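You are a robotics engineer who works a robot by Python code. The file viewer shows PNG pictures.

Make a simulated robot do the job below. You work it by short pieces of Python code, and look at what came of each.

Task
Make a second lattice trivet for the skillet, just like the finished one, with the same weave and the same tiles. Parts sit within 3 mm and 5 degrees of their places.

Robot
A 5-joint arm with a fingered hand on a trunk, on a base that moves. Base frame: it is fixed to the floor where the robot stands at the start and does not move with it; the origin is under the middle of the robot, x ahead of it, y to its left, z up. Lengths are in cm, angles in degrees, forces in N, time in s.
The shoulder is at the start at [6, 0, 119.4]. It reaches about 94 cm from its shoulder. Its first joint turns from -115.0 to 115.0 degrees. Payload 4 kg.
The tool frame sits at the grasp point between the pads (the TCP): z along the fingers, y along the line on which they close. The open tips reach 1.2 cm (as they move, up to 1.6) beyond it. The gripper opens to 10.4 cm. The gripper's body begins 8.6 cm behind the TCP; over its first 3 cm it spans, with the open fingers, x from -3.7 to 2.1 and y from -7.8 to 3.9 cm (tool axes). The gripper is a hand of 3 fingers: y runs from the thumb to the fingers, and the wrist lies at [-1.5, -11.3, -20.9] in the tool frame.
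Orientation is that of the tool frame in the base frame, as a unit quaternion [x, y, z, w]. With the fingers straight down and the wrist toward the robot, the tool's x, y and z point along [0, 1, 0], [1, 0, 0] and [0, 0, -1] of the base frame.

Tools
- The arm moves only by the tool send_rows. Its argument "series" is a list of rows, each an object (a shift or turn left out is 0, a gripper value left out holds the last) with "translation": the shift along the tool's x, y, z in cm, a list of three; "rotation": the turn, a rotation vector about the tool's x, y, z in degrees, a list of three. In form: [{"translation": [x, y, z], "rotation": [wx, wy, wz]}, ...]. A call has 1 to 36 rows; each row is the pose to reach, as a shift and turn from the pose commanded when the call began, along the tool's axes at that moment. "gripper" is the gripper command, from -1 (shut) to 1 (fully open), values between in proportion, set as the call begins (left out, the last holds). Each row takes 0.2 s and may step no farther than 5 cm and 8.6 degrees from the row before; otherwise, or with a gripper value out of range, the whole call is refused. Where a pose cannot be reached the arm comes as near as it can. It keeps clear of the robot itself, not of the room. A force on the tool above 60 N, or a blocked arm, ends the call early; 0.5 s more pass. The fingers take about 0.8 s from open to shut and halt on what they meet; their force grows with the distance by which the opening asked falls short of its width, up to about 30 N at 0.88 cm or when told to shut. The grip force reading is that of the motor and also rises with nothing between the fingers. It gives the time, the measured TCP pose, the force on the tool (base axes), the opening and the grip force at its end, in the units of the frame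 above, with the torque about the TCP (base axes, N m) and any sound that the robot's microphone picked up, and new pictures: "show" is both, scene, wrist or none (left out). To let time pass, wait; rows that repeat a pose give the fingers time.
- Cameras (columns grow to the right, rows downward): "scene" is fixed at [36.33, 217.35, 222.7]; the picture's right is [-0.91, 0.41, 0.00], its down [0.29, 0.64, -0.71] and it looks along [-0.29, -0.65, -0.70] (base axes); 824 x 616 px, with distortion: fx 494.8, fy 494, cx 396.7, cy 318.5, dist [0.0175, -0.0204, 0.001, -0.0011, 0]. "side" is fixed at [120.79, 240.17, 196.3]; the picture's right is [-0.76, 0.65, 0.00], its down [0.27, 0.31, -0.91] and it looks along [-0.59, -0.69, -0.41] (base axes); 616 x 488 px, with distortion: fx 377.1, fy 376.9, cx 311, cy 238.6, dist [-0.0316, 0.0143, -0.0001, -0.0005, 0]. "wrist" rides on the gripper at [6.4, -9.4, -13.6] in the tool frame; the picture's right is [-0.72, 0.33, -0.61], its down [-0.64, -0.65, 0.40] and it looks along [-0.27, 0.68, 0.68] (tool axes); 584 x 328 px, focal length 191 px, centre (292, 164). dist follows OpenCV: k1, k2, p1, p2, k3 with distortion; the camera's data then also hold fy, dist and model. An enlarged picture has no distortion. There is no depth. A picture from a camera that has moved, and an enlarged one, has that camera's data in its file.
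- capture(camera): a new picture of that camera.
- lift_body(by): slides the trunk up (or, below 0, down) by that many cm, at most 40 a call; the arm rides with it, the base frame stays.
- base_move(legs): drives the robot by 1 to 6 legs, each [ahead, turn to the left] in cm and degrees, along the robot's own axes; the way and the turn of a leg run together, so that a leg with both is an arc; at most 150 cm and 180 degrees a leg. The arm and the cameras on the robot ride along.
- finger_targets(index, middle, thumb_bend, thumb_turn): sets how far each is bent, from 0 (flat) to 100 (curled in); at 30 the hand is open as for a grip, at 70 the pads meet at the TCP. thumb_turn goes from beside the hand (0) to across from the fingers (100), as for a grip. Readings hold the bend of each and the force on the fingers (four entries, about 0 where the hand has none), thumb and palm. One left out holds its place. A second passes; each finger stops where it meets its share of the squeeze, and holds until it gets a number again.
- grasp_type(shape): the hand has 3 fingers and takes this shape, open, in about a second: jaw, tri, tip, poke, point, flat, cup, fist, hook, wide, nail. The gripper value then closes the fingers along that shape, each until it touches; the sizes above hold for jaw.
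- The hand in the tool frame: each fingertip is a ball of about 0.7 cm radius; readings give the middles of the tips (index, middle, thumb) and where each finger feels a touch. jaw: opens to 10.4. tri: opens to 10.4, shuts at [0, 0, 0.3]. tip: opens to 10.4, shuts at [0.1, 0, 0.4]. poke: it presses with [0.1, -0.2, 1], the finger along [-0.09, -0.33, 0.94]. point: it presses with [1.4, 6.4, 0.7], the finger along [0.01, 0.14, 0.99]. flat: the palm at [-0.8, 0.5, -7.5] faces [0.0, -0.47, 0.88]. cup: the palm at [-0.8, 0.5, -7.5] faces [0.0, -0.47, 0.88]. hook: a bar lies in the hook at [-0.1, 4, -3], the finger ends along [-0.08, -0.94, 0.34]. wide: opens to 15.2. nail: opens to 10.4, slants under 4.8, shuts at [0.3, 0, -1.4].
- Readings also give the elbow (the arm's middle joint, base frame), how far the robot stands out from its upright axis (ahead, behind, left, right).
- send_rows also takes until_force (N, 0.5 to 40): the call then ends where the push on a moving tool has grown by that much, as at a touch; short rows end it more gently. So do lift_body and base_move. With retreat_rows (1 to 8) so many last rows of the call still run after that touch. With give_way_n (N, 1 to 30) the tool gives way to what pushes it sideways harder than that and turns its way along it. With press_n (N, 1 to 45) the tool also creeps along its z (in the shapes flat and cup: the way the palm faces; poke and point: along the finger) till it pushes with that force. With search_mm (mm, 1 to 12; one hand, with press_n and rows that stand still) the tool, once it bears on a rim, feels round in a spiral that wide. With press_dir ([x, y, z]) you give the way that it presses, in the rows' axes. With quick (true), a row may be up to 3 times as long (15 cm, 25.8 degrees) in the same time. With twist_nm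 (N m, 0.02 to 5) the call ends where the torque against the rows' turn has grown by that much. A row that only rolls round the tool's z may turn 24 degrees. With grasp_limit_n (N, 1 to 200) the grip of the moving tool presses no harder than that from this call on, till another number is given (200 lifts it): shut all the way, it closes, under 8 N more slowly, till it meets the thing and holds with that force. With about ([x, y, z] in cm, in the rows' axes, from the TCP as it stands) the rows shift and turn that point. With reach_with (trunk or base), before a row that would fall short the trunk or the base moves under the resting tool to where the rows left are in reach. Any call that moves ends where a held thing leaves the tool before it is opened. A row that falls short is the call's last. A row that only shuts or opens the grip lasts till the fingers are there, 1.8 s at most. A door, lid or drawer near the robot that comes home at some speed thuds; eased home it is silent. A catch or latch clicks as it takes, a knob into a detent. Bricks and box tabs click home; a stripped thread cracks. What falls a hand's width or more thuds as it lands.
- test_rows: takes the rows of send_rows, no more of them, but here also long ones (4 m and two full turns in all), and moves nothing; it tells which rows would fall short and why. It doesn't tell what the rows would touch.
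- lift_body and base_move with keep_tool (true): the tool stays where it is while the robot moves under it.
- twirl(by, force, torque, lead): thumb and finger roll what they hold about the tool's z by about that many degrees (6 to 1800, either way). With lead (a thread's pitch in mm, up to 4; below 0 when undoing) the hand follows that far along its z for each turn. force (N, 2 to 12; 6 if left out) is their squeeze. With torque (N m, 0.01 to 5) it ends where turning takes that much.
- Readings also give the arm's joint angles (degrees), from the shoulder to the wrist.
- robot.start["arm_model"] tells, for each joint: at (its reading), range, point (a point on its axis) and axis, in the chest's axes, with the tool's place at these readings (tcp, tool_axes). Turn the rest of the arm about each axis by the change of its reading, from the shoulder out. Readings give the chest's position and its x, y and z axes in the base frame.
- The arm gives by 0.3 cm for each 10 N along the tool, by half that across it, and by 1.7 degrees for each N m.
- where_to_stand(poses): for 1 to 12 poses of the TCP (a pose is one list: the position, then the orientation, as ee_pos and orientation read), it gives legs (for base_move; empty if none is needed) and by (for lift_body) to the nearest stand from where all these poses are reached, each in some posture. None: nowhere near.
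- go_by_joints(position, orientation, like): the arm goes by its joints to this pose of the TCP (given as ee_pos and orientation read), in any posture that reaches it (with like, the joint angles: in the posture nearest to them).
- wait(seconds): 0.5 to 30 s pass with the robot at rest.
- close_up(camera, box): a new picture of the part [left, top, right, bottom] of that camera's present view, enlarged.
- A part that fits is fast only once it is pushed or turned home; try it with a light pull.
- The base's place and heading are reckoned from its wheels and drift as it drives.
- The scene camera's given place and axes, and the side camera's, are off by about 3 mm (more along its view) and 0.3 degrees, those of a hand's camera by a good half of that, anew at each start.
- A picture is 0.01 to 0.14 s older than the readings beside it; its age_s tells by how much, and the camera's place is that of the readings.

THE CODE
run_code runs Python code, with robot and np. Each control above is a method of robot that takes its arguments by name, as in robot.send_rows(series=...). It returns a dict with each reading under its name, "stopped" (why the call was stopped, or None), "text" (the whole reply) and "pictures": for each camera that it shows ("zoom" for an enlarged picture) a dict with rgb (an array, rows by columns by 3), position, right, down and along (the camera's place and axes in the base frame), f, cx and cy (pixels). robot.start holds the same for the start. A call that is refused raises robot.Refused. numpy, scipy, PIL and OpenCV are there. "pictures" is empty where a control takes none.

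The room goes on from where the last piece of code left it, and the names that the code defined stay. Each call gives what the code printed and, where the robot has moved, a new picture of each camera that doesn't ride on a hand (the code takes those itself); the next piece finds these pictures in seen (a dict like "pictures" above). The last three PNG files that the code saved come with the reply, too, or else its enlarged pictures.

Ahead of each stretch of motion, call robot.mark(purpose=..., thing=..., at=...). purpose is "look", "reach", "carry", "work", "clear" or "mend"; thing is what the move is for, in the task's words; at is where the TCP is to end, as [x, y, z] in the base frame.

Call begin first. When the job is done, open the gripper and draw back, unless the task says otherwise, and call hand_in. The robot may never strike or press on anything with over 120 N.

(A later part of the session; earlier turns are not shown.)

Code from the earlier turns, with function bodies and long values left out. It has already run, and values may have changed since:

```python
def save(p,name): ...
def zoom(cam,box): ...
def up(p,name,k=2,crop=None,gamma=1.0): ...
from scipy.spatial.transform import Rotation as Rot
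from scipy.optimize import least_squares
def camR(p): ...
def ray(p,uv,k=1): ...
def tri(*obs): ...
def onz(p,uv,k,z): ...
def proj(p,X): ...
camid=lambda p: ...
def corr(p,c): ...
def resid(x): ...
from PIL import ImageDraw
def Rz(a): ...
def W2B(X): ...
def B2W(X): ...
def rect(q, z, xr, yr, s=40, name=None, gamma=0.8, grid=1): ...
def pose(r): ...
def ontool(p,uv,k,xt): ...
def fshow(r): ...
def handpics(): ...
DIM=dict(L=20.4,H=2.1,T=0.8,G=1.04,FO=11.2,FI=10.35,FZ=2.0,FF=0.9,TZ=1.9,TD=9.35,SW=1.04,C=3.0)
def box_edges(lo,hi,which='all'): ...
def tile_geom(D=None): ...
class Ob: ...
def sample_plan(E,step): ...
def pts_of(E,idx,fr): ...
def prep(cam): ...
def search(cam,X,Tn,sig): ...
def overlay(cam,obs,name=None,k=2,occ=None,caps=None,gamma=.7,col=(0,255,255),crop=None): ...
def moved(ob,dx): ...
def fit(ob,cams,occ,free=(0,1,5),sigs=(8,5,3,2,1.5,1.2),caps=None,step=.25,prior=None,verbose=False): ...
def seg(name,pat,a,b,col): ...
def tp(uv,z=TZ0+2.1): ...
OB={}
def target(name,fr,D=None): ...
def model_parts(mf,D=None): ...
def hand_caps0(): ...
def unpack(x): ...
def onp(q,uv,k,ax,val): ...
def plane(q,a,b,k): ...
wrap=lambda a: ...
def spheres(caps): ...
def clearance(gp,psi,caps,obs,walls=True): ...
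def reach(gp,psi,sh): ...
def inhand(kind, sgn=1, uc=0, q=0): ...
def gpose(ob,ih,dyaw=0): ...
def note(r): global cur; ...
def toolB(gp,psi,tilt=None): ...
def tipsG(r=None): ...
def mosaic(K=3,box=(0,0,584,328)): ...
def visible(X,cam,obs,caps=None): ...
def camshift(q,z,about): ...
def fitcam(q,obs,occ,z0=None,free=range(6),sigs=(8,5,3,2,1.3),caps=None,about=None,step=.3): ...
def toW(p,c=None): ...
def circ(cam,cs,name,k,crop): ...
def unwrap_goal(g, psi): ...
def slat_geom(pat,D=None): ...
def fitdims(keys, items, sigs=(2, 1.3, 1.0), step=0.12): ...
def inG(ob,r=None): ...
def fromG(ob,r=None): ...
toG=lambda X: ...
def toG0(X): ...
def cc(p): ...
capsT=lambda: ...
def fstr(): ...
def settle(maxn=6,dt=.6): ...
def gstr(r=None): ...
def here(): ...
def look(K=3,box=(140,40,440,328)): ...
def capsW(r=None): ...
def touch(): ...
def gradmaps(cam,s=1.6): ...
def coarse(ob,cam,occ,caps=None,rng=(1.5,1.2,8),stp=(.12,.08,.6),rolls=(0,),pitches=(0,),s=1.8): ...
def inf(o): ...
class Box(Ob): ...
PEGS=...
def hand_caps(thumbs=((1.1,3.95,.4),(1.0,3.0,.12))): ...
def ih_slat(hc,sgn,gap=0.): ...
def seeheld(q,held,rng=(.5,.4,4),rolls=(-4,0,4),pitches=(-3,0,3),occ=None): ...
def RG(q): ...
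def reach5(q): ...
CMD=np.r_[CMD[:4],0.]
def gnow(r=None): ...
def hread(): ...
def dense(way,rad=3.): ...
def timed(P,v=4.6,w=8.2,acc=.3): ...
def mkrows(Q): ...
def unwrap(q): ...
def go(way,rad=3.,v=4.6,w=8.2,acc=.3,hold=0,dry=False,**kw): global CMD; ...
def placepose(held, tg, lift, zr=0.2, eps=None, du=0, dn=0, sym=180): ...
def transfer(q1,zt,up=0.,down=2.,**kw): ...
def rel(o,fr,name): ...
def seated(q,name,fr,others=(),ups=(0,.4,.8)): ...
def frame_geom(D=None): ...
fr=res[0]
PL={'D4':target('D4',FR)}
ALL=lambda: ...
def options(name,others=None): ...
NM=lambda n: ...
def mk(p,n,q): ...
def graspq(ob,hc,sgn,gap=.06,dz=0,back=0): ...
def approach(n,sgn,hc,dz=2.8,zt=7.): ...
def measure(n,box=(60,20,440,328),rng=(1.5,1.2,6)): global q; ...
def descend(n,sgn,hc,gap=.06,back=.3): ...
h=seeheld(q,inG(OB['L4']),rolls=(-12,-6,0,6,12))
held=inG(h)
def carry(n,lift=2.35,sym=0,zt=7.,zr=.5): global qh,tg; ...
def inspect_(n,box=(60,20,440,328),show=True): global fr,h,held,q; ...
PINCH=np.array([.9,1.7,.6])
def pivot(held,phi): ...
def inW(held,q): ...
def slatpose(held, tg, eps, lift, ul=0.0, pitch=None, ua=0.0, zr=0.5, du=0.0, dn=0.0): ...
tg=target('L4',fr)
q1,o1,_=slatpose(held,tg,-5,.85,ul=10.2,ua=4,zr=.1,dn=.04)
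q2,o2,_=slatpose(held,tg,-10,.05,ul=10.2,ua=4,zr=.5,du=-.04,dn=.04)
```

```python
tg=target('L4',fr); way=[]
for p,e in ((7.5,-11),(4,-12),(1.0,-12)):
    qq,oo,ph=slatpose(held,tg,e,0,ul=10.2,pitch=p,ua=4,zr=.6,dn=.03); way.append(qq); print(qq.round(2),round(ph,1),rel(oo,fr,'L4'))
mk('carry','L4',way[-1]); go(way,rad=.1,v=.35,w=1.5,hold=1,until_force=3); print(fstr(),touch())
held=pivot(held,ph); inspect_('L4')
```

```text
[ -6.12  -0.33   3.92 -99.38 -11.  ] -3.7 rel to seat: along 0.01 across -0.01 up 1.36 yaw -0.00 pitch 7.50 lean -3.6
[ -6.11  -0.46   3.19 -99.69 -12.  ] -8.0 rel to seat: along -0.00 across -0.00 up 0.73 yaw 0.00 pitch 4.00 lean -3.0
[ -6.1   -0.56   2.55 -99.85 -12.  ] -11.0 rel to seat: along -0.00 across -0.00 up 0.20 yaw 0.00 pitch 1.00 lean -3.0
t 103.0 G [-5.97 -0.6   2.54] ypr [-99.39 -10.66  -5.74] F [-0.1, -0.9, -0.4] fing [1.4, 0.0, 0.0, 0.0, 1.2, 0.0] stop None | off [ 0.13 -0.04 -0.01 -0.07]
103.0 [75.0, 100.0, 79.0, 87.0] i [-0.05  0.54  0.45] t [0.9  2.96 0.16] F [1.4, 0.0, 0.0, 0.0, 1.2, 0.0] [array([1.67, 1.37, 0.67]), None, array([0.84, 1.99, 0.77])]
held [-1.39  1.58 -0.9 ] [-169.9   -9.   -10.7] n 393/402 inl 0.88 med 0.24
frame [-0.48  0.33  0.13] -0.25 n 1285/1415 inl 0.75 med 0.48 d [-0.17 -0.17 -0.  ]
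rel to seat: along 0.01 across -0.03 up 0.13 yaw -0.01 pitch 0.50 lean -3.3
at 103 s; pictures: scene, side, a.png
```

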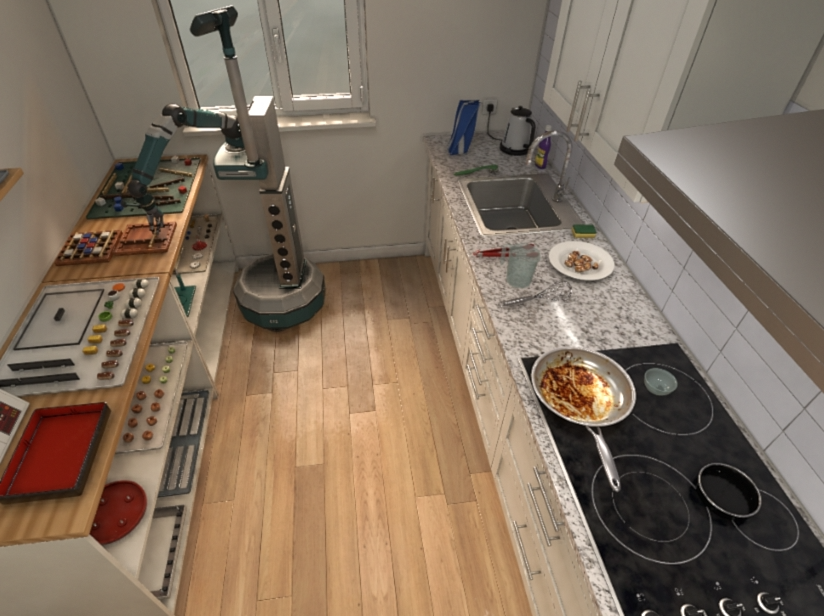

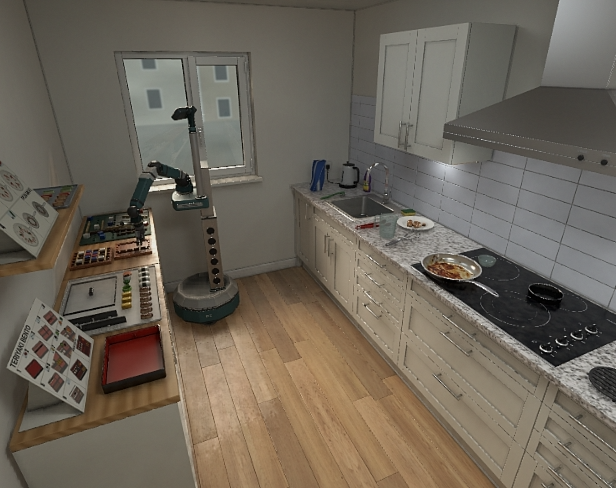

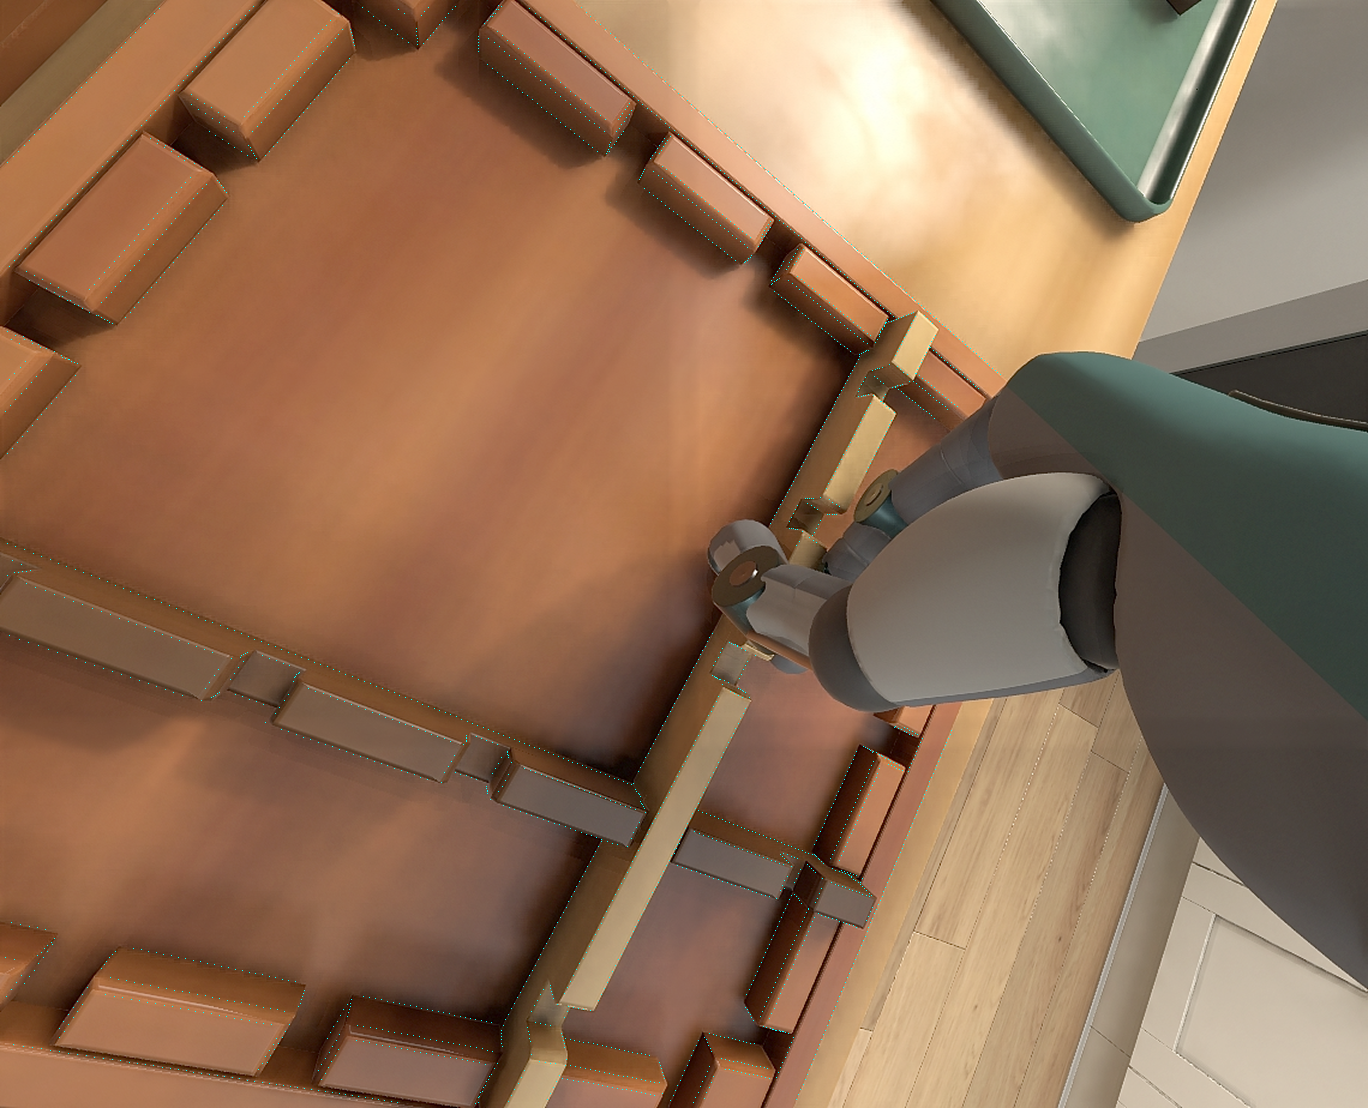

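```python
mk('clear','L4',CMD+[0,0,3,0,0]); note(robot.finger_targets(thumb_turn=60)); print(fstr(),touch())
inspect_('L4',show=False)
qs=toW(zoom('scene',[82,145,212,235])); overlay(qs,list(OB.values()),'a.png',k=1.6,occ=ALL())
```

```text
103.9 [75.0, 100.0, 78.0, 87.0] i [-0.05  0.54  0.45] t [0.73 2.92 0.35] F [0.6, 0.1, 0.1, 0.0, 0.6, 0.1] [array([1.61, 1.45, 0.67]), None, array([0.59, 1.98, 0.81])]
held [-1.42  1.6  -0.89] [-169.7   -8.9  -10.5] n 387/393 inl 0.91 med 0.28
frame [-0.48  0.33  0.11] -0.24 n 1294/1414 inl 0.74 med 0.49 d [-0.17 -0.17 -0.02]
rel to seat: along 0.04 across -0.05 up 0.14 yaw 0.11 pitch 0.61 lean -3.1
at 104 s; pictures: scene, side, a.png
```

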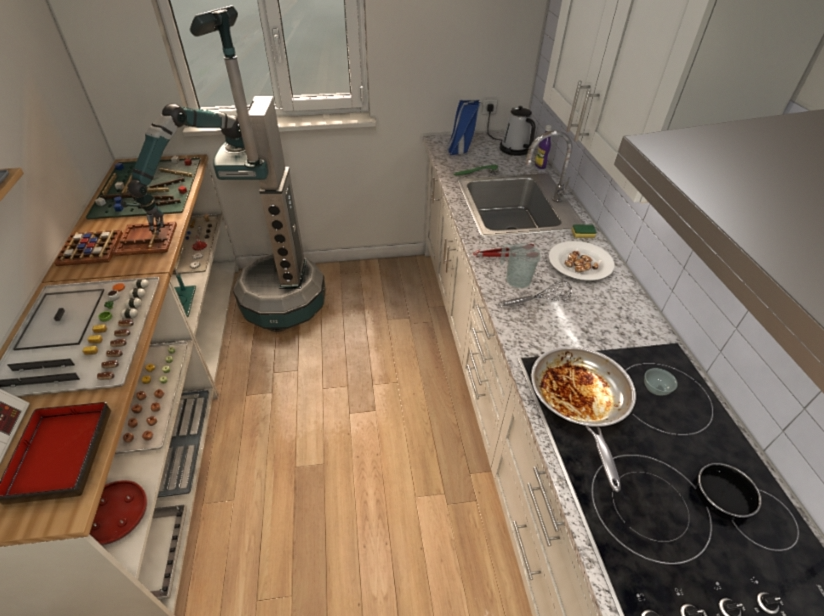

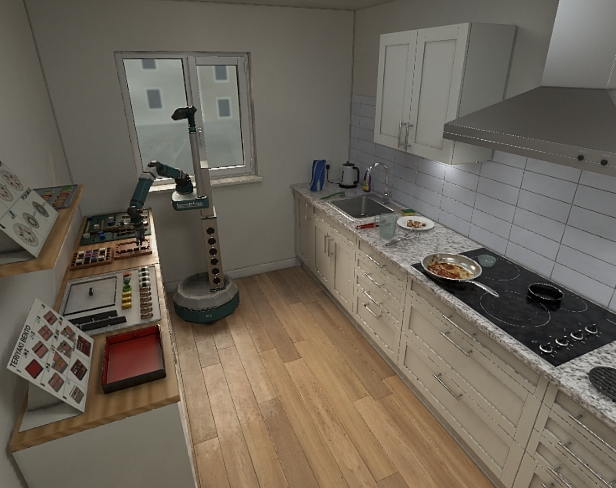

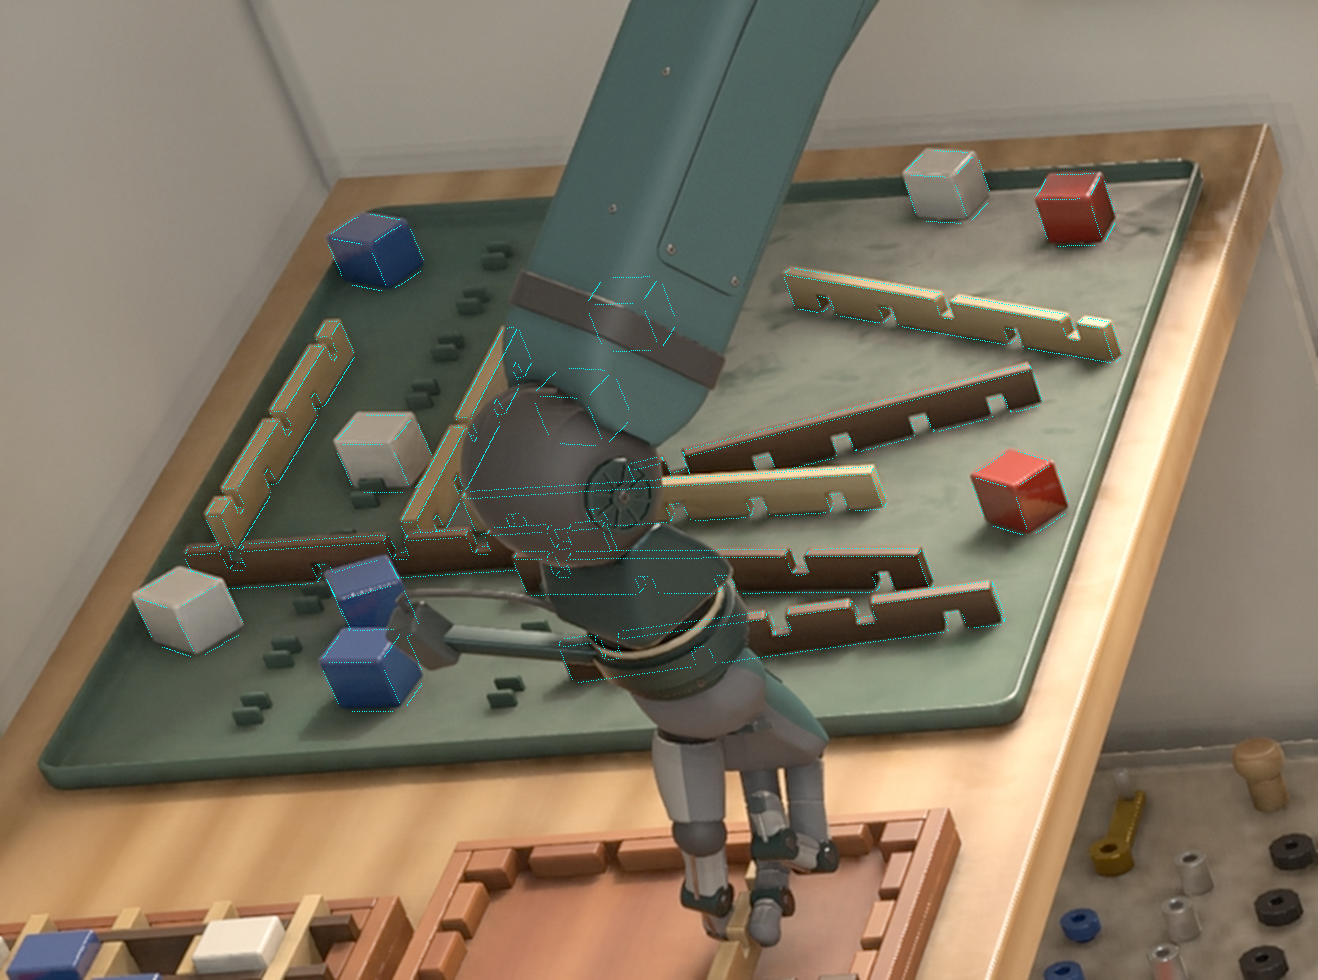

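```python
def release(): note(robot.finger_targets(thumb_bend=62,thumb_turn=64)); print(fstr(),touch())
release()
q=look(3,(60,20,440,328)); o=seated(q,'L4',fr,PL.values(),ups=(0,.3)); print(rel(o,fr,'L4'),inf(o))
FR=fr.copy(); FR.t[2]=.13; PL={k:target(k,FR) for k in ('D4','L4')}
def clear5(q,obs,thumbs=((.92,3.7,.39),(.7,2.75,.25)),caps=None):
    S=spheres(caps or hand_caps(thumbs)); X=S[:,:3]@RG(q).T+q[:3]; out=[]
    for ob in obs:
        if np.linalg.norm(ob.t[:2]-q[:2])>28: continue
        B=ob.geom()[1]; xl=(X-ob.t)@ob.R
        d=np.linalg.norm(np.maximum(np.maximum(B[None,:,0]-xl[:,None],xl[:,None]-B[None,:,1]),0),axis=2).min(1)-S[:,3]
        out.append((round(float(d.min()),2),ob.name,S[d.argmin(),:3].round(1).tolist()))
    out.append((round(float((38.5-X[:,0]-S[:,3]).min()),2),'wall',None)); return sorted(out,key=lambda a:a[0])[:3]
def graspq(ob,hc,sgn,gap=.06,dz=0,back=0,eps=0):
    g,psi=gpose(ob,ih_slat(hc,sgn,gap)); P=g+Rz(psi)@PINCH+Rz(psi)@[0,-back,dz]; qq=np.r_[g,psi,eps]
    for i in range(4): qq[:3]=P-RG(qq)@PINCH
    return qq
oth=[o for k,o in OB.items() if k!='D2']+PEGS
for sgn,hcs,epss in ((-1,(-.7,-1,-1.25),(0,5,8)),(1,(-1,-1.25),(0,-5))):
    for hc in hcs:
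        for e in epss:
            qq=graspq(OB['D2'],hc,sgn,0,eps=e); print(sgn,hc,e,np.round(reach5(qq),1),inG(OB['D2']).name,clear5(qq,oth))
```

```text
105.2 [75.0, 100.0, 67.0, 81.0] i [-0.05  0.54  0.45] t [-0.48  3.31  0.75] F [0.1, 0.0, 0.0, 0.0, 0.0, 0.0] None
rel to seat: along 0.03 across -0.02 up -0.01 yaw 0.19 pitch -0.07 lean -0.4 n 336/342 inl 0.89 med 0.32
-1 -0.7 0 [  59.9 -160.3   10.1] D2 [(0.29, 'L2', [0.6, 2.6, 1.0]), (0.98, 'D1', [4.8, 1.0, 2.0]), (1.02, 'L5', [0.9, 3.7, 0.4])]
-1 -0.7 5 [  58.  -160.3   10.1] D2 [(0.3, 'L2', [0.6, 2.6, 1.0]), (0.71, 'D1', [5.1, 1.0, 2.3]), (1.03, 'L5', [0.9, 3.7, 0.4])]
-1 -0.7 8 [  56.8 -160.3   10.1] D2 [(0.31, 'L2', [0.6, 2.7, 0.6]), (0.54, 'D1', [5.1, 1.0, 2.3]), (1.04, 'L5', [0.9, 3.7, 0.4])]
-1 -1 0 [  59.6 -160.3   10.1] D2 [(0.53, 'L2', [0.6, 2.6, 1.0]), (0.8, 'D1', [4.8, 1.0, 2.0]), (0.98, 'L5', [0.9, 3.7, 0.4])]
-1 -1 5 [  57.7 -160.3   10.1] D2 [(0.54, 'D1', [4.8, 1.0, 2.0]), (0.55, 'L2', [0.6, 2.6, 1.0]), (0.99, 'L5', [0.9, 3.7, 0.4])]
-1 -1 8 [  56.5 -160.3   10.1] D2 [(0.4, 'D1', [4.8, 1.0, 2.0]), (0.56, 'L2', [0.6, 2.7, 0.6]), (0.99, 'L5', [0.9, 3.7, 0.4])]
-1 -1.25 0 [  59.4 -160.2   10.2] D2 [(0.64, 'D1', [4.5, 1.0, 1.8]), (0.75, 'L2', [0.6, 2.6, 1.0]), (0.98, 'L5', [0.9, 3.7, 0.4])]
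-1 -1.25 5 [  57.4 -160.2   10.2] D2 [(0.42, 'D1', [4.8, 1.0, 2.0]), (0.77, 'L2', [0.6, 2.6, 1.0]), (0.98, 'L5', [0.9, 3.7, 0.4])]
-1 -1.25 8 [  56.3 -160.2   10.2] D2 [(0.27, 'D1', [4.8, 1.0, 2.0]), (0.79, 'L2', [0.6, 2.6, 1.0]), (0.98, 'L5', [0.9, 3.7, 0.4])]
1 -1 0 [66.6 12.   2.4] D2 [(-0.05, 'L2', [-0.0, 0.6, 0.5]), (0.07, 'peg', [1.9, 0.8, 0.5]), (0.31, 'peg', [0.9, 3.7, 0.4])]
1 -1 -5 [68.6 12.   2.4] D2 [(-0.06, 'L2', [-0.0, 0.6, 0.5]), (0.0, 'peg', [2.2, 0.8, 0.7]), (0.3, 'peg', [0.9, 3.7, 0.4])]
1 -1.25 0 [66.9 12.   2.4] D2 [(-0.01, 'peg', [1.9, 0.8, 0.5]), (0.13, 'peg', [0.9, 3.7, 0.4]), (0.18, 'L2', [-0.0, 0.6, 0.5])]
1 -1.25 -5 [68.9 12.   2.4] D2 [(-0.07, 'peg', [1.9, 0.8, 0.5]), (0.12, 'peg', [0.9, 3.7, 0.4]), (0.17, 'L2', [-0.0, 0.6, 0.5])]
at 105 s; pictures: scene, side, 394_zoom.png, 395_zoom.png, 396_zoom.png
```

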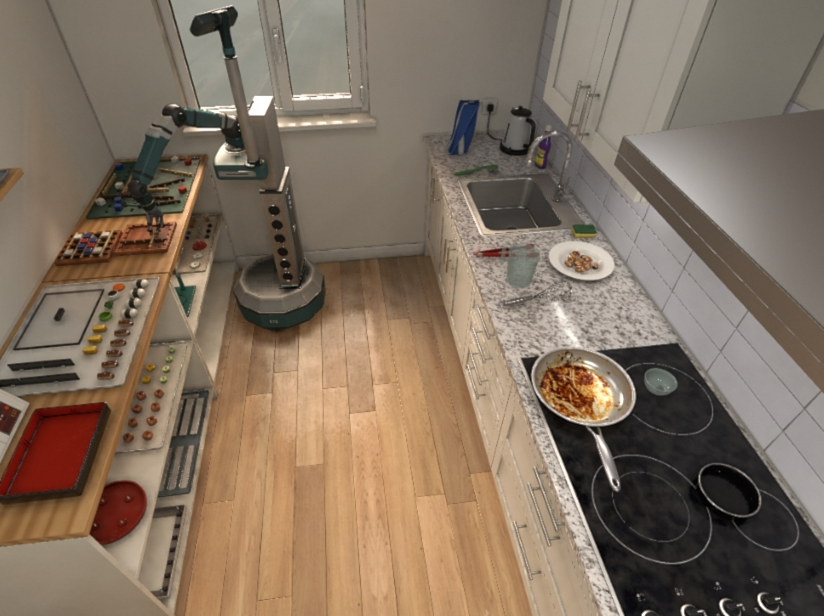

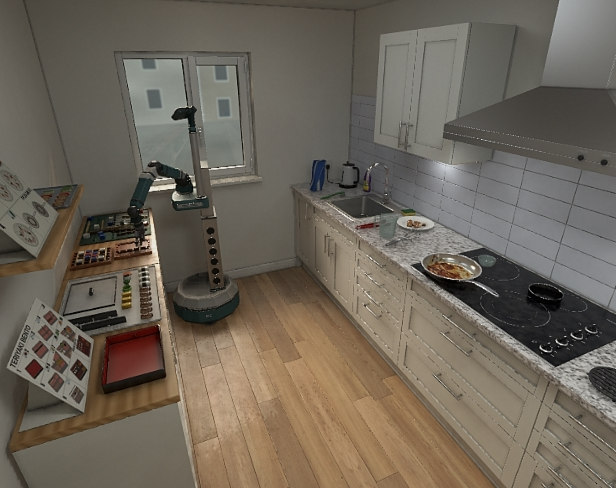

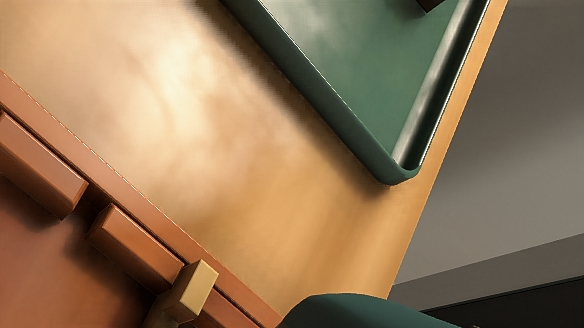

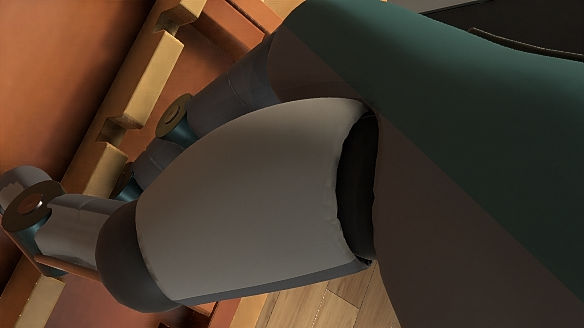

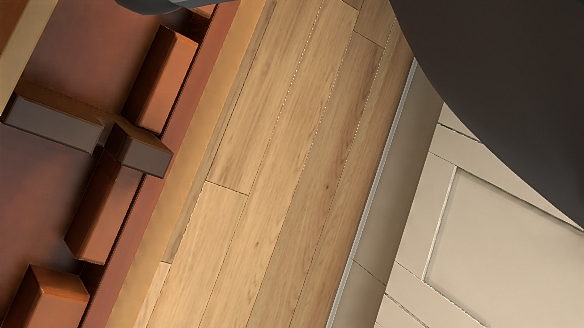

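```python
import io,contextlib
def pathcheck(Q,obs,thumbs=((.92,3.7,.39),(-1.5,3.65,1.2)),heldob=None,caps=None):
    worst=(99,)
    for i,qq in enumerate(Q):
        c=clear5(qq,obs,thumbs,caps)[0]
        if c[0]<worst[0]: worst=c+(i,)
    return worst
def drytransfer(q1,zt,up,down):
    with contextlib.redirect_stdout(io.StringIO()): return transfer(q1,zt,up=up,down=down,dry=True)
def approach(n,sgn,hc,eps=0,dz=2.8,zt=7.,**kw):
    q=graspq(OB[n],hc,sgn,dz=dz,back=.3,eps=eps); Q=drytransfer(q,zt,2.,.3); w=pathcheck(Q[3:],ALL()+PEGS); print(len(Q),'rows, least room',w); assert w[0]>.4
    mk('reach',n,graspq(OB[n],hc,sgn,eps=eps)); transfer(q,zt,up=2.,down=.3,**kw); print(fstr())
    note(robot.finger_targets(thumb_bend=78,thumb_turn=62)); print(fstr())
def measure(n,box=(60,20,440,328),rng=(1.5,1.2,6),also=()):
    global q
    q=look(3,box); oth=[o for k,o in OB.items() if k!=n]; occ=oth+PEGS
    oc,sc=coarse(OB[n],q,occ,capsW(),rng=rng); o=fit(oc,[q],occ,free=(0,1,5),caps=capsW(),sigs=(5,3,2,1.3),step=.15)
    o6=fit(o,[q],occ,free=(0,1,2,5),caps=capsW(),sigs=(3,2,1.3),step=.15)
    print('was',OB[n].t.round(2),round(OB[n].yaw(),2),'now',o.t.round(2),round(o.yaw(),2),inf(o),'| free z',o6.t.round(2),round(o6.yaw(),2),inf(o6))
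    for k in also:
        try:
            a=fit(OB[k],[q],occ+[o6],free=(0,1,5),caps=capsW(),sigs=(8,5,3,2,1.3),step=.15); print(k,(a.t-OB[k].t).round(2),round(a.yaw()-OB[k].yaw(),1),inf(a))
            if a.info['inl']>.6 and a.info['n']>40: OB[k]=a
        except Exception as e: print(k,'not seen')
    overlay(q,[o6]+[o for k,o in OB.items() if k!=n],'a.png',k=1.2,caps=capsW()); return o,o6
approach('D2',-1,-1.0,eps=5,grasp_limit_n=8)
o,o6=measure('D2',also=('L2','D1','L5','b2','L1','b3','w2'))
```

```text
39 rows, least room (1.75, 'D2', [0.9, 3.7, 0.4], 35)
t 114.1 G [ 20.39 -37.8    4.49] ypr [170.08   4.55  -1.71] F [-0.3, 0.8, -1.0] fing [0.0, 0.1, 0.1, 0.0, 0.0, 0.0] stop None | off [-0.03 -0.11  0.04 -0.23]
114.1 [75.0, 100.0, 39.0, 68.0] i [-0.12  0.49  0.49] t [-1.88  5.15  1.97] F [0.0, 0.1, 0.1, 0.0, 0.0, 0.0]
115.3 [75.0, 100.0, 79.0, 66.0] i [-0.12  0.49  0.49] t [0.08 5.02 0.79] F [0.0, 0.0, 0.1, 0.0, 0.0, 0.0]
was [ 21.03 -39.8    0.3 ] -0.62 now [ 20.75 -39.78   0.3 ] -0.15 n 416/430 inl 0.98 med 0.22 | free z [ 20.75 -39.78   0.3 ] -0.16 n 416/430 inl 0.98 med 0.22
L2 [-0.18  0.   -0.  ] 1.0 n 201/304 inl 0.59 med 0.73
D1 [-0.26 -0.1   0.  ] 0.4 n 369/371 inl 0.94 med 0.30
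L5 [-0.3  -0.05  0.  ] 0.3 n 312/312 inl 0.71 med 0.13
b2 [-0.33  0.03  0.  ] -0.2 n 37/37 inl 1.00 med 0.30
L1 [-0.2   0.06  0.  ] 0.3 n 179/222 inl 0.88 med 0.16
b3 [-0.24  0.08  0.  ] 0.5 n 80/82 inl 0.79 med 0.42
w2 [-0.18 -0.08  0.  ] -1.9 n 122/123 inl 0.75 med 0.40
at 115 s; pictures: scene, side, a.png
```

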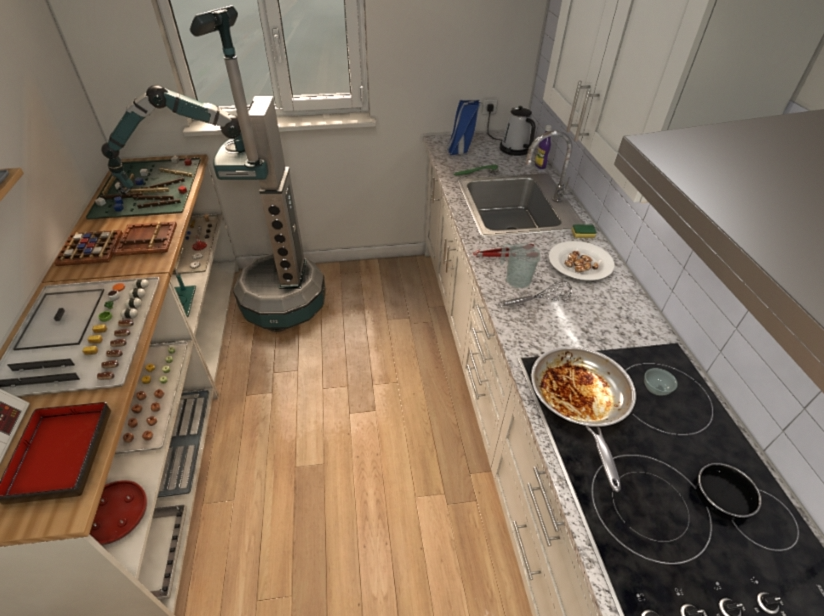

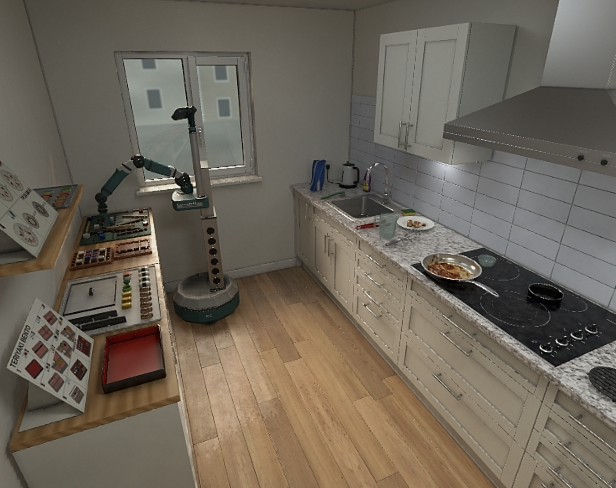

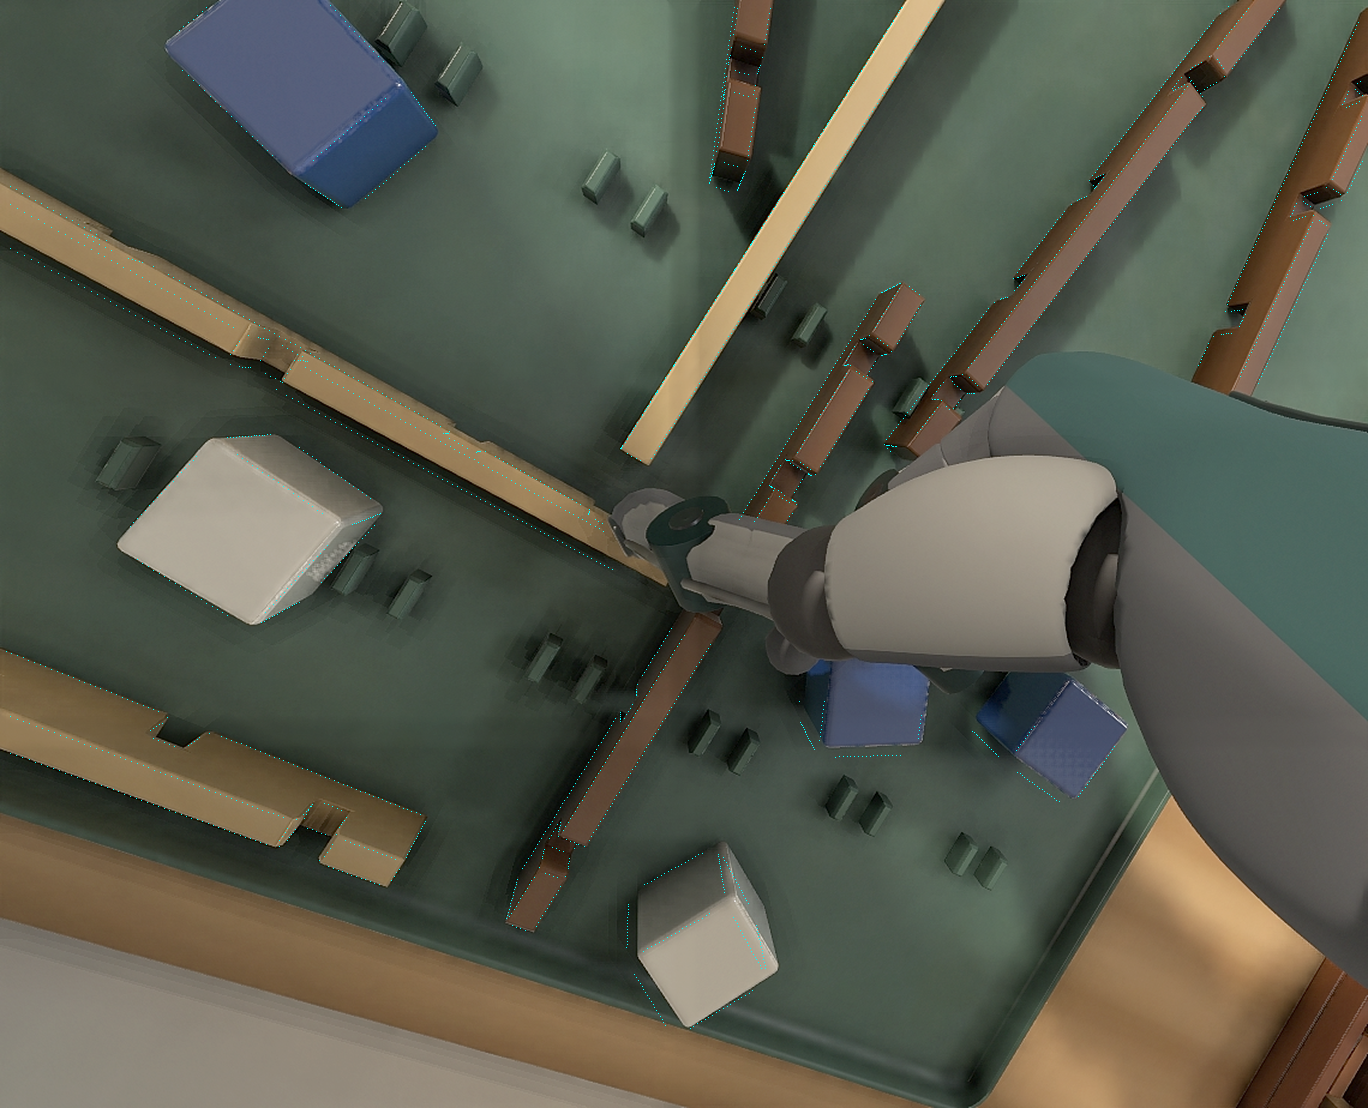

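```python
r=robot.capture(camera='wrist'); print([k for k in r], r['text'][:600])
OB['D2']=o6
a=fit(OB['L2'],[q],[],free=(0,1,5),caps=capsW(),sigs=(12,8,5,3,2,1.3),step=.15); oc,_=coarse(OB['L2'],q,[],capsW(),rng=(.5,.6,2)); a=fit(oc,[q],[],free=(0,1,5),caps=capsW(),sigs=(3,2,1.3),step=.15); print(a.t,a.yaw(),inf(a)); OB['L2']=a
g,Rg=gnow(); 
for t in ([.08,5.02,.79],[1.1,4.2,.4],[.9,4.9,.5]): print(t,proj(q,g+Rg@np.array(t))*1.2)
q2=look(3,(200,110,330,210)); im=overlay(q2,[o6,a,OB['L5']],None,k=3,caps=[]); d=ImageDraw.Draw(im)
for t in ([.08,5.02,.79],[1.1,4.2,.4],[.9,4.9,.5]):
    X=g+Rg@np.array(t); u=proj(q2,X)[0]*3; rr=.7*q2['f']*3/((X-q2['position'])@q2['along']); d.ellipse([u[0]-rr,u[1]-rr,u[0]+rr,u[1]+rr],outline=(255,0,0))
im.save('a.png')
for k in ('L2','L5','D1'): print(k,inW(OB[k],[0,0,0,0,0]).t.round(2))
qq=graspq(OB['D2'],-1,-1,eps=5)
for t in ([.08,5.02,.79],[1.1,4.2,.4],[.9,4.9,.5],[.9,3.7,.4]): print(t,clear5(qq,[OB['L2'],OB['L5']],[t]))
```

```text
['stopped', 'text', 'taken', 'pictures'] taken
[ 20.48 -51.48   0.3 ] 89.88048929262403 n 300/305 inl 0.83 med 0.54
[0.08, 5.02, 0.79] [[649.42 531.03]]
[1.1, 4.2, 0.4] [[706.02 518.29]]
[0.9, 4.9, 0.5] [[677.11 505.64]]
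L2 [ 20.48 -51.48   0.3 ]
L5 [  8.18 -43.58   0.3 ]
D1 [  4.17 -36.     0.3 ]
[0.08, 5.02, 0.79] [(0.05, 'L5', [0.1, 5.0, 0.8]), (0.18, 'L2', [0.1, 5.0, 0.8]), (17.77, 'wall', None)]
[1.1, 4.2, 0.4] [(0.57, 'L5', [1.1, 4.2, 0.4]), (0.9, 'L2', [0.9, 4.0, 1.1]), (17.77, 'wall', None)]
[0.9, 4.9, 0.5] [(-0.15, 'L5', [0.9, 4.9, 0.5]), (0.85, 'L2', [0.8, 4.7, 1.2]), (17.77, 'wall', None)]
[0.9, 3.7, 0.4] [(0.66, 'L2', [0.8, 3.5, 1.1]), (1.04, 'L5', [0.9, 3.7, 0.4]), (17.77, 'wall', None)]
at 115 s; pictures: a.png
```

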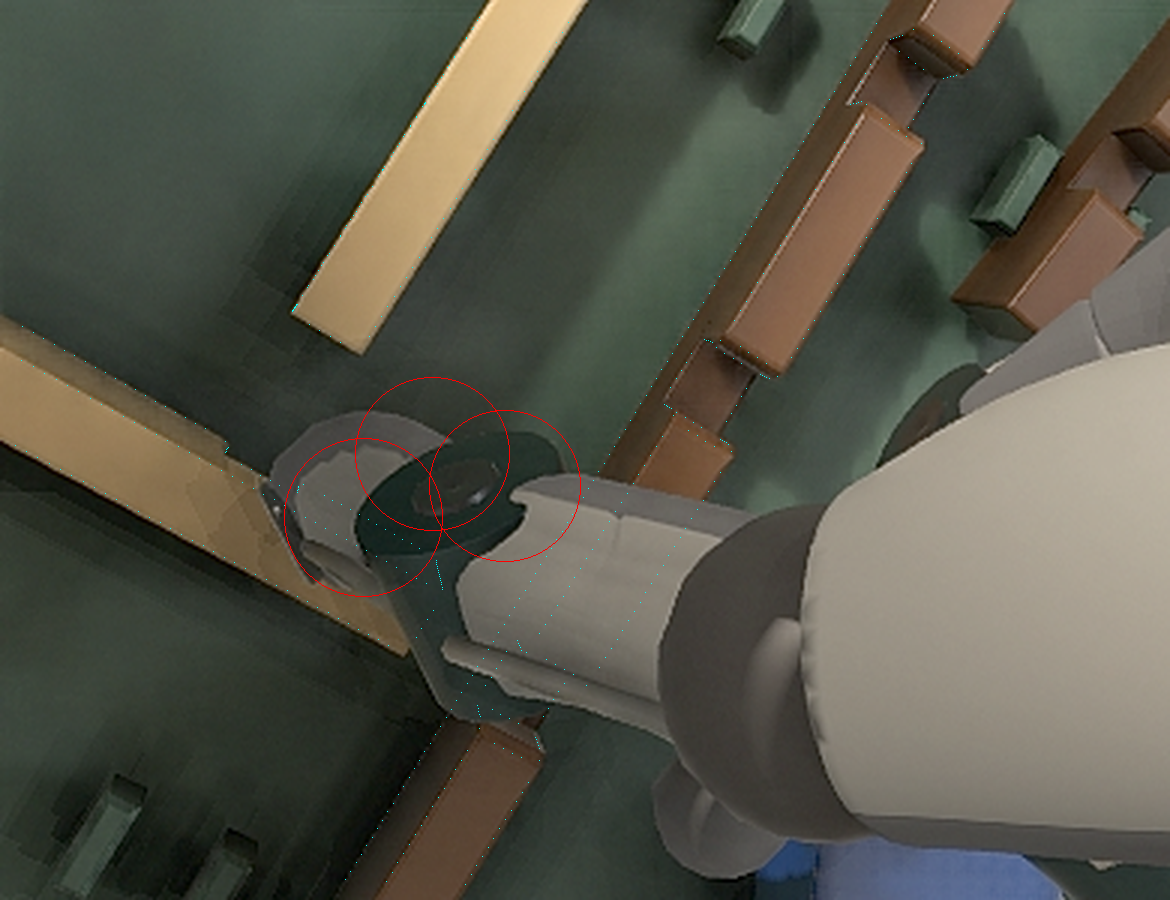

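```python
qa=unwrap(graspq(OB['D2'],-1,-1,dz=1.45,back=.2,eps=5)); go([qa],v=.5,hold=2); print(fstr())
qq=graspq(OB['D2'],-1,-1,eps=5); print(clear5(qq,[o for k,o in OB.items() if k!='D2'],[tipsG()[2]]))
```

```text
t 117.2 G [ 20.11 -37.99   3.13] ypr [170.59   4.71  -1.72] F [0.0, -0.8, -0.4] fing [0.1, 0.0, 0.0, 0.0, 0.1, 0.1] stop None | off [ 0.   -0.21  0.04 -0.19]
117.2 [75.0, 100.0, 81.0, 67.0] i [-0.12  0.49  0.49] t [0.31 4.99 0.82] F [0.1, 0.0, 0.0, 0.0, 0.1, 0.1]
[(-0.1, 'L5', [0.3, 5.0, 0.8]), (0.4, 'L2', [0.3, 4.9, 1.1]), (0.49, 'D1', [4.8, 1.0, 2.0])]
at 117 s; pictures: scene, side
```

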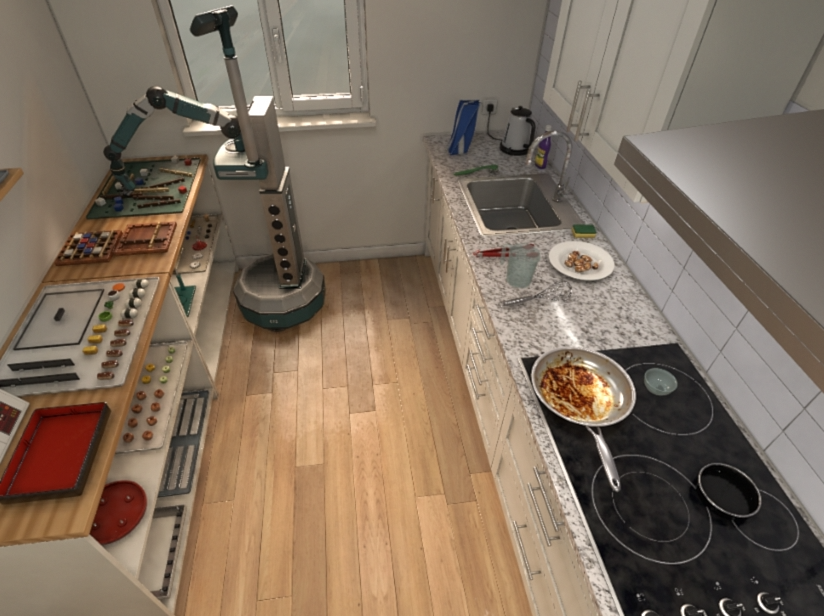

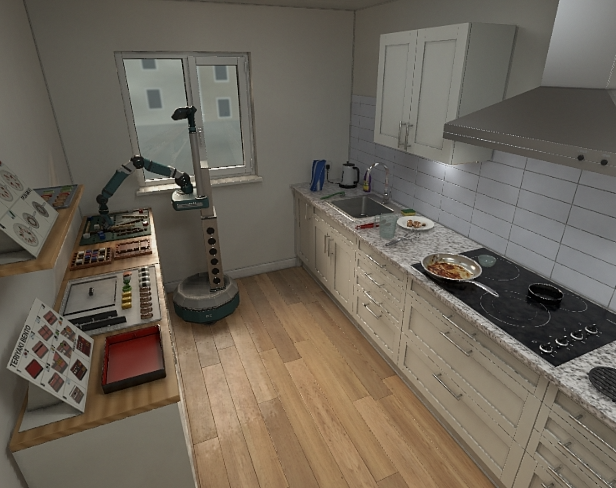

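```python
note(robot.finger_targets(thumb_turn=71)); print(fstr())
print(clear5(qq,[o for k,o in OB.items() if k!='D2'],[tipsG()[2]]))
```

```text
118.2 [75.0, 100.0, 81.0, 76.0] i [-0.12  0.49  0.49] t [-0.1   4.02  0.56] F [0.1, 0.0, 0.0, 0.0, 0.1, 0.1]
[(-0.17, 'L2', [-0.1, 4.0, 0.6]), (0.49, 'D1', [4.8, 1.0, 2.0]), (0.95, 'L5', [-0.1, 4.0, 0.6])]
at 118 s; pictures: scene, side
```

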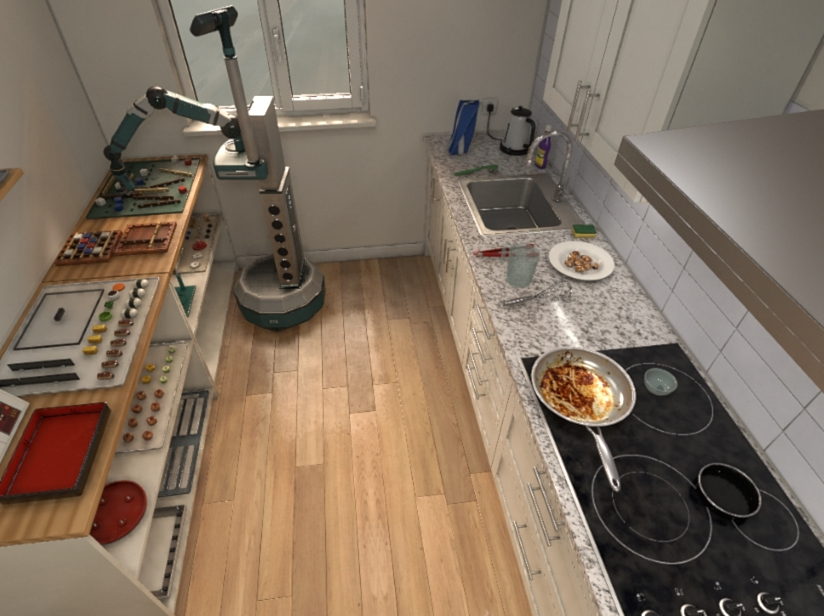

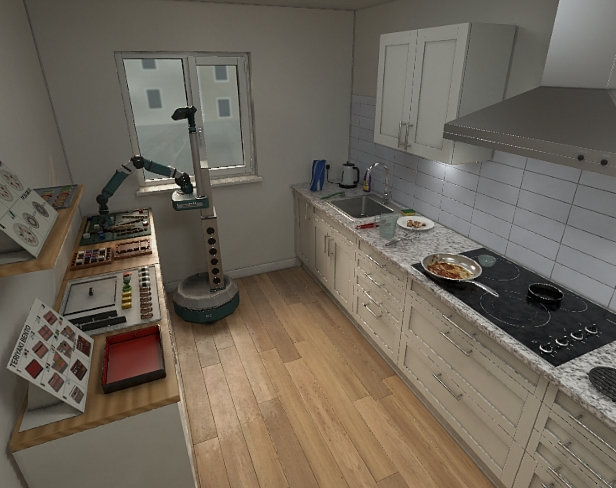

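```python
qa=unwrap(graspq(OB['D2'],-1.4,-1,dz=1.2,back=.1,eps=4)); go([qa],v=.25,hold=1); print(fstr())
qq=graspq(OB['D2'],-1.4,-1,0,eps=4); print(clear5(qq,[o for k,o in OB.items() if k!='D2'],[tipsG()[2]]))
```

```text
t 119.8 G [ 19.61 -38.14   2.81] ypr [170.56   3.75  -1.35] F [0.8, 0.5, 0.8] fing [0.0, 0.1, 0.1, 0.0, 0.0, 0.1] stop None | off [-0.06 -0.26 -0.01 -0.24]
119.8 [75.0, 100.0, 81.0, 76.0] i [-0.12  0.49  0.49] t [-0.13  4.05  0.51] F [0.0, 0.1, 0.1, 0.0, 0.0, 0.1]
[(0.21, 'L2', [-0.2, 4.0, 0.8]), (0.35, 'D1', [4.5, 1.0, 1.8]), (0.65, 'L5', [-0.1, 4.0, 0.5])]
at 120 s; pictures: scene, side
```

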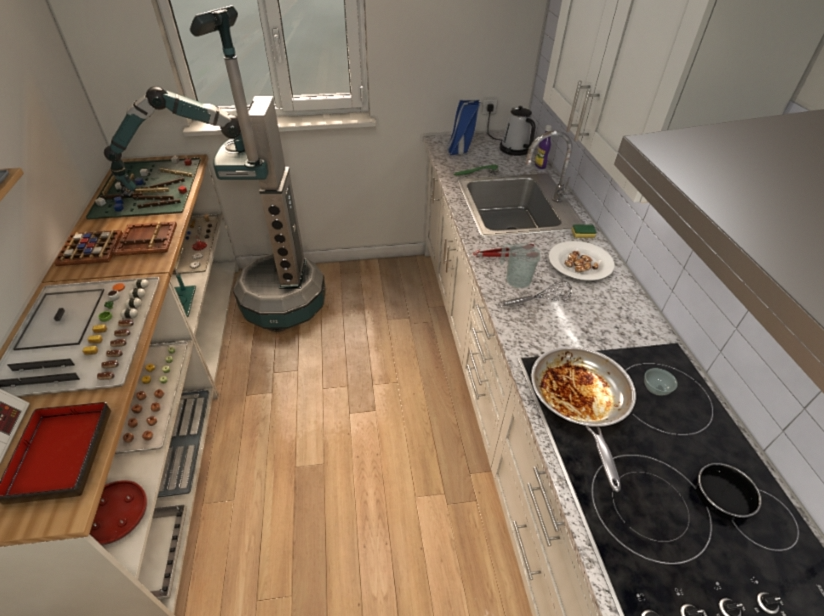

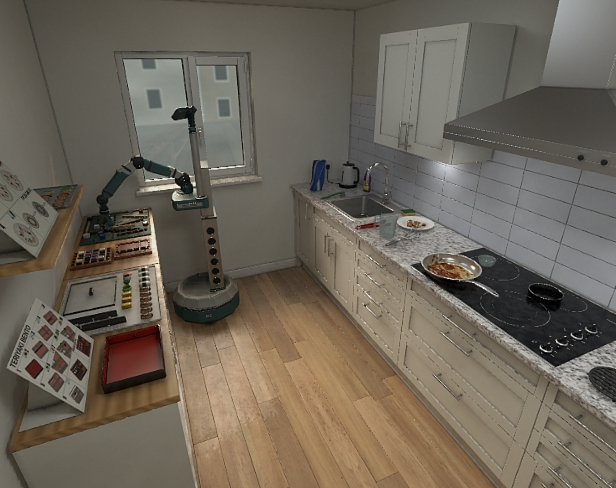

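```python
note(robot.finger_targets(thumb_bend=86)); print(fstr())
print(clear5(qq,[o for k,o in OB.items() if k!='D2'],[tipsG()[2]]))
```

```text
121.1 [75.0, 100.0, 88.0, 80.0] i [-0.12  0.49  0.49] t [1.37 3.62 0.12] F [0.1, 0.1, 0.0, 0.0, 0.0, 0.0]
[(0.35, 'D1', [4.5, 1.0, 1.8]), (1.12, 'L5', [1.4, 3.6, 0.1]), (1.38, 'L2', [1.1, 3.4, 1.2])]
at 121 s; pictures: scene, side
```

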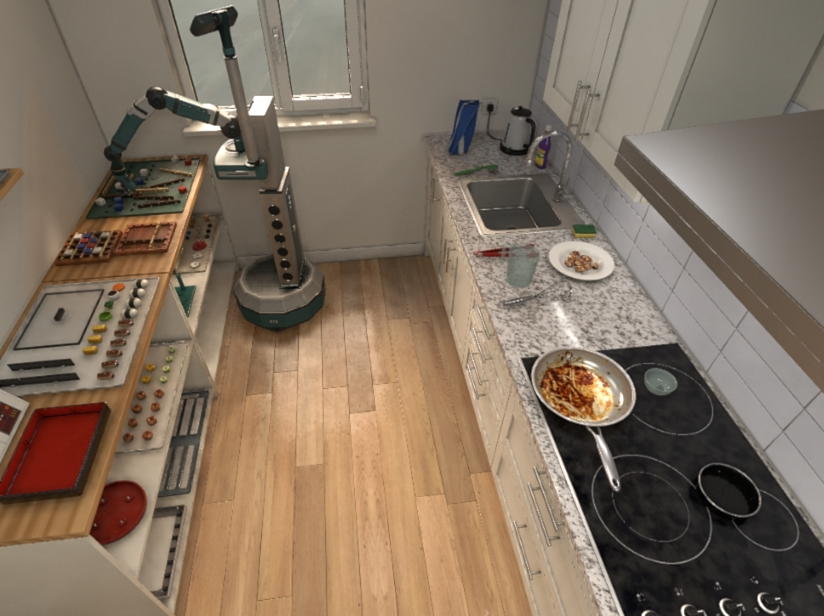

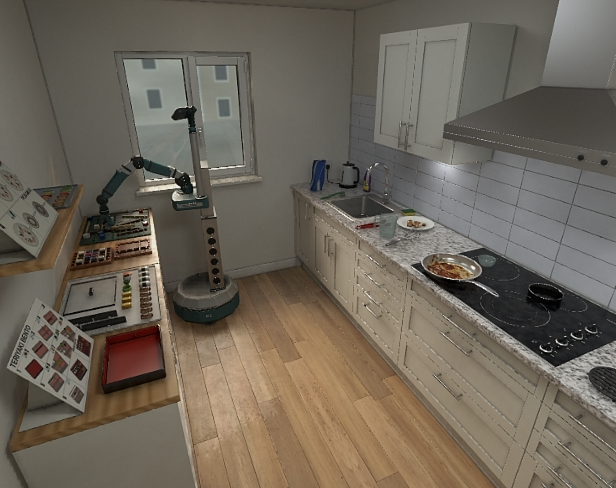

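```python
hc=-.7; qq=graspq(OB['D2'],hc,-1,0,eps=5); print(clear5(qq,[o for k,o in OB.items() if k!='D2']+PEGS,[tipsG()[2],(.9,2.7,.2)]))
go([unwrap(graspq(OB['D2'],hc,-1,0,dz=.9,back=.1,eps=5)),unwrap(qq)],rad=.3,v=.6,hold=1); print(fstr())
def pinch(n,turn=90):
    global q,h,held
    note(robot.finger_targets(thumb_turn=turn)); print(fstr(),touch())
    q=look(3,(60,20,440,328)); h=seeheld(q,inG(OB[n]),rolls=(-12,-6,0,6,12)); held=inG(h); print('held',held.t.round(2),held.ypr().round(1),inf(h))
    overlay(q,[h],'a.png',k=1.,caps=capsW())
if tipsG()[2][0]<2 and max(cur['finger forces'])<.5: pinch('D2')
```

```text
[(0.46, 'L2', [0.8, 2.6, 0.9]), (0.68, 'D1', [5.1, 1.0, 2.3]), (1.13, 'L5', [1.4, 3.6, 0.1])]
t 122.8 G [ 20.36 -38.04   1.7 ] ypr [170.66   4.64  -1.6 ] F [0.3, -0.2, -0.1] fing [0.0, 0.0, 0.0, 0.0, 0.1, 0.1] stop None | off [-0.   -0.01  0.06 -0.12]
122.8 [75.0, 100.0, 89.0, 81.0] i [-0.12  0.49  0.49] t [1.5  3.49 0.2 ] F [0.0, 0.0, 0.0, 0.0, 0.1, 0.1]
123.7 [75.0, 100.0, 86.0, 91.0] i [-0.09  0.49  0.43] t [ 1.16  2.8  -0.06] F [9.1, 0.0, 0.0, 0.1, 9.1, 0.1] [array([-0.21,  0.99,  0.5 ]), None, array([1.03, 1.9 , 0.88])]
held [-0.71  1.67 -1.33] [-170.4    4.6  -13.1] n 427/430 inl 0.83 med 0.26
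at 124 s; pictures: scene, side, a.png
```

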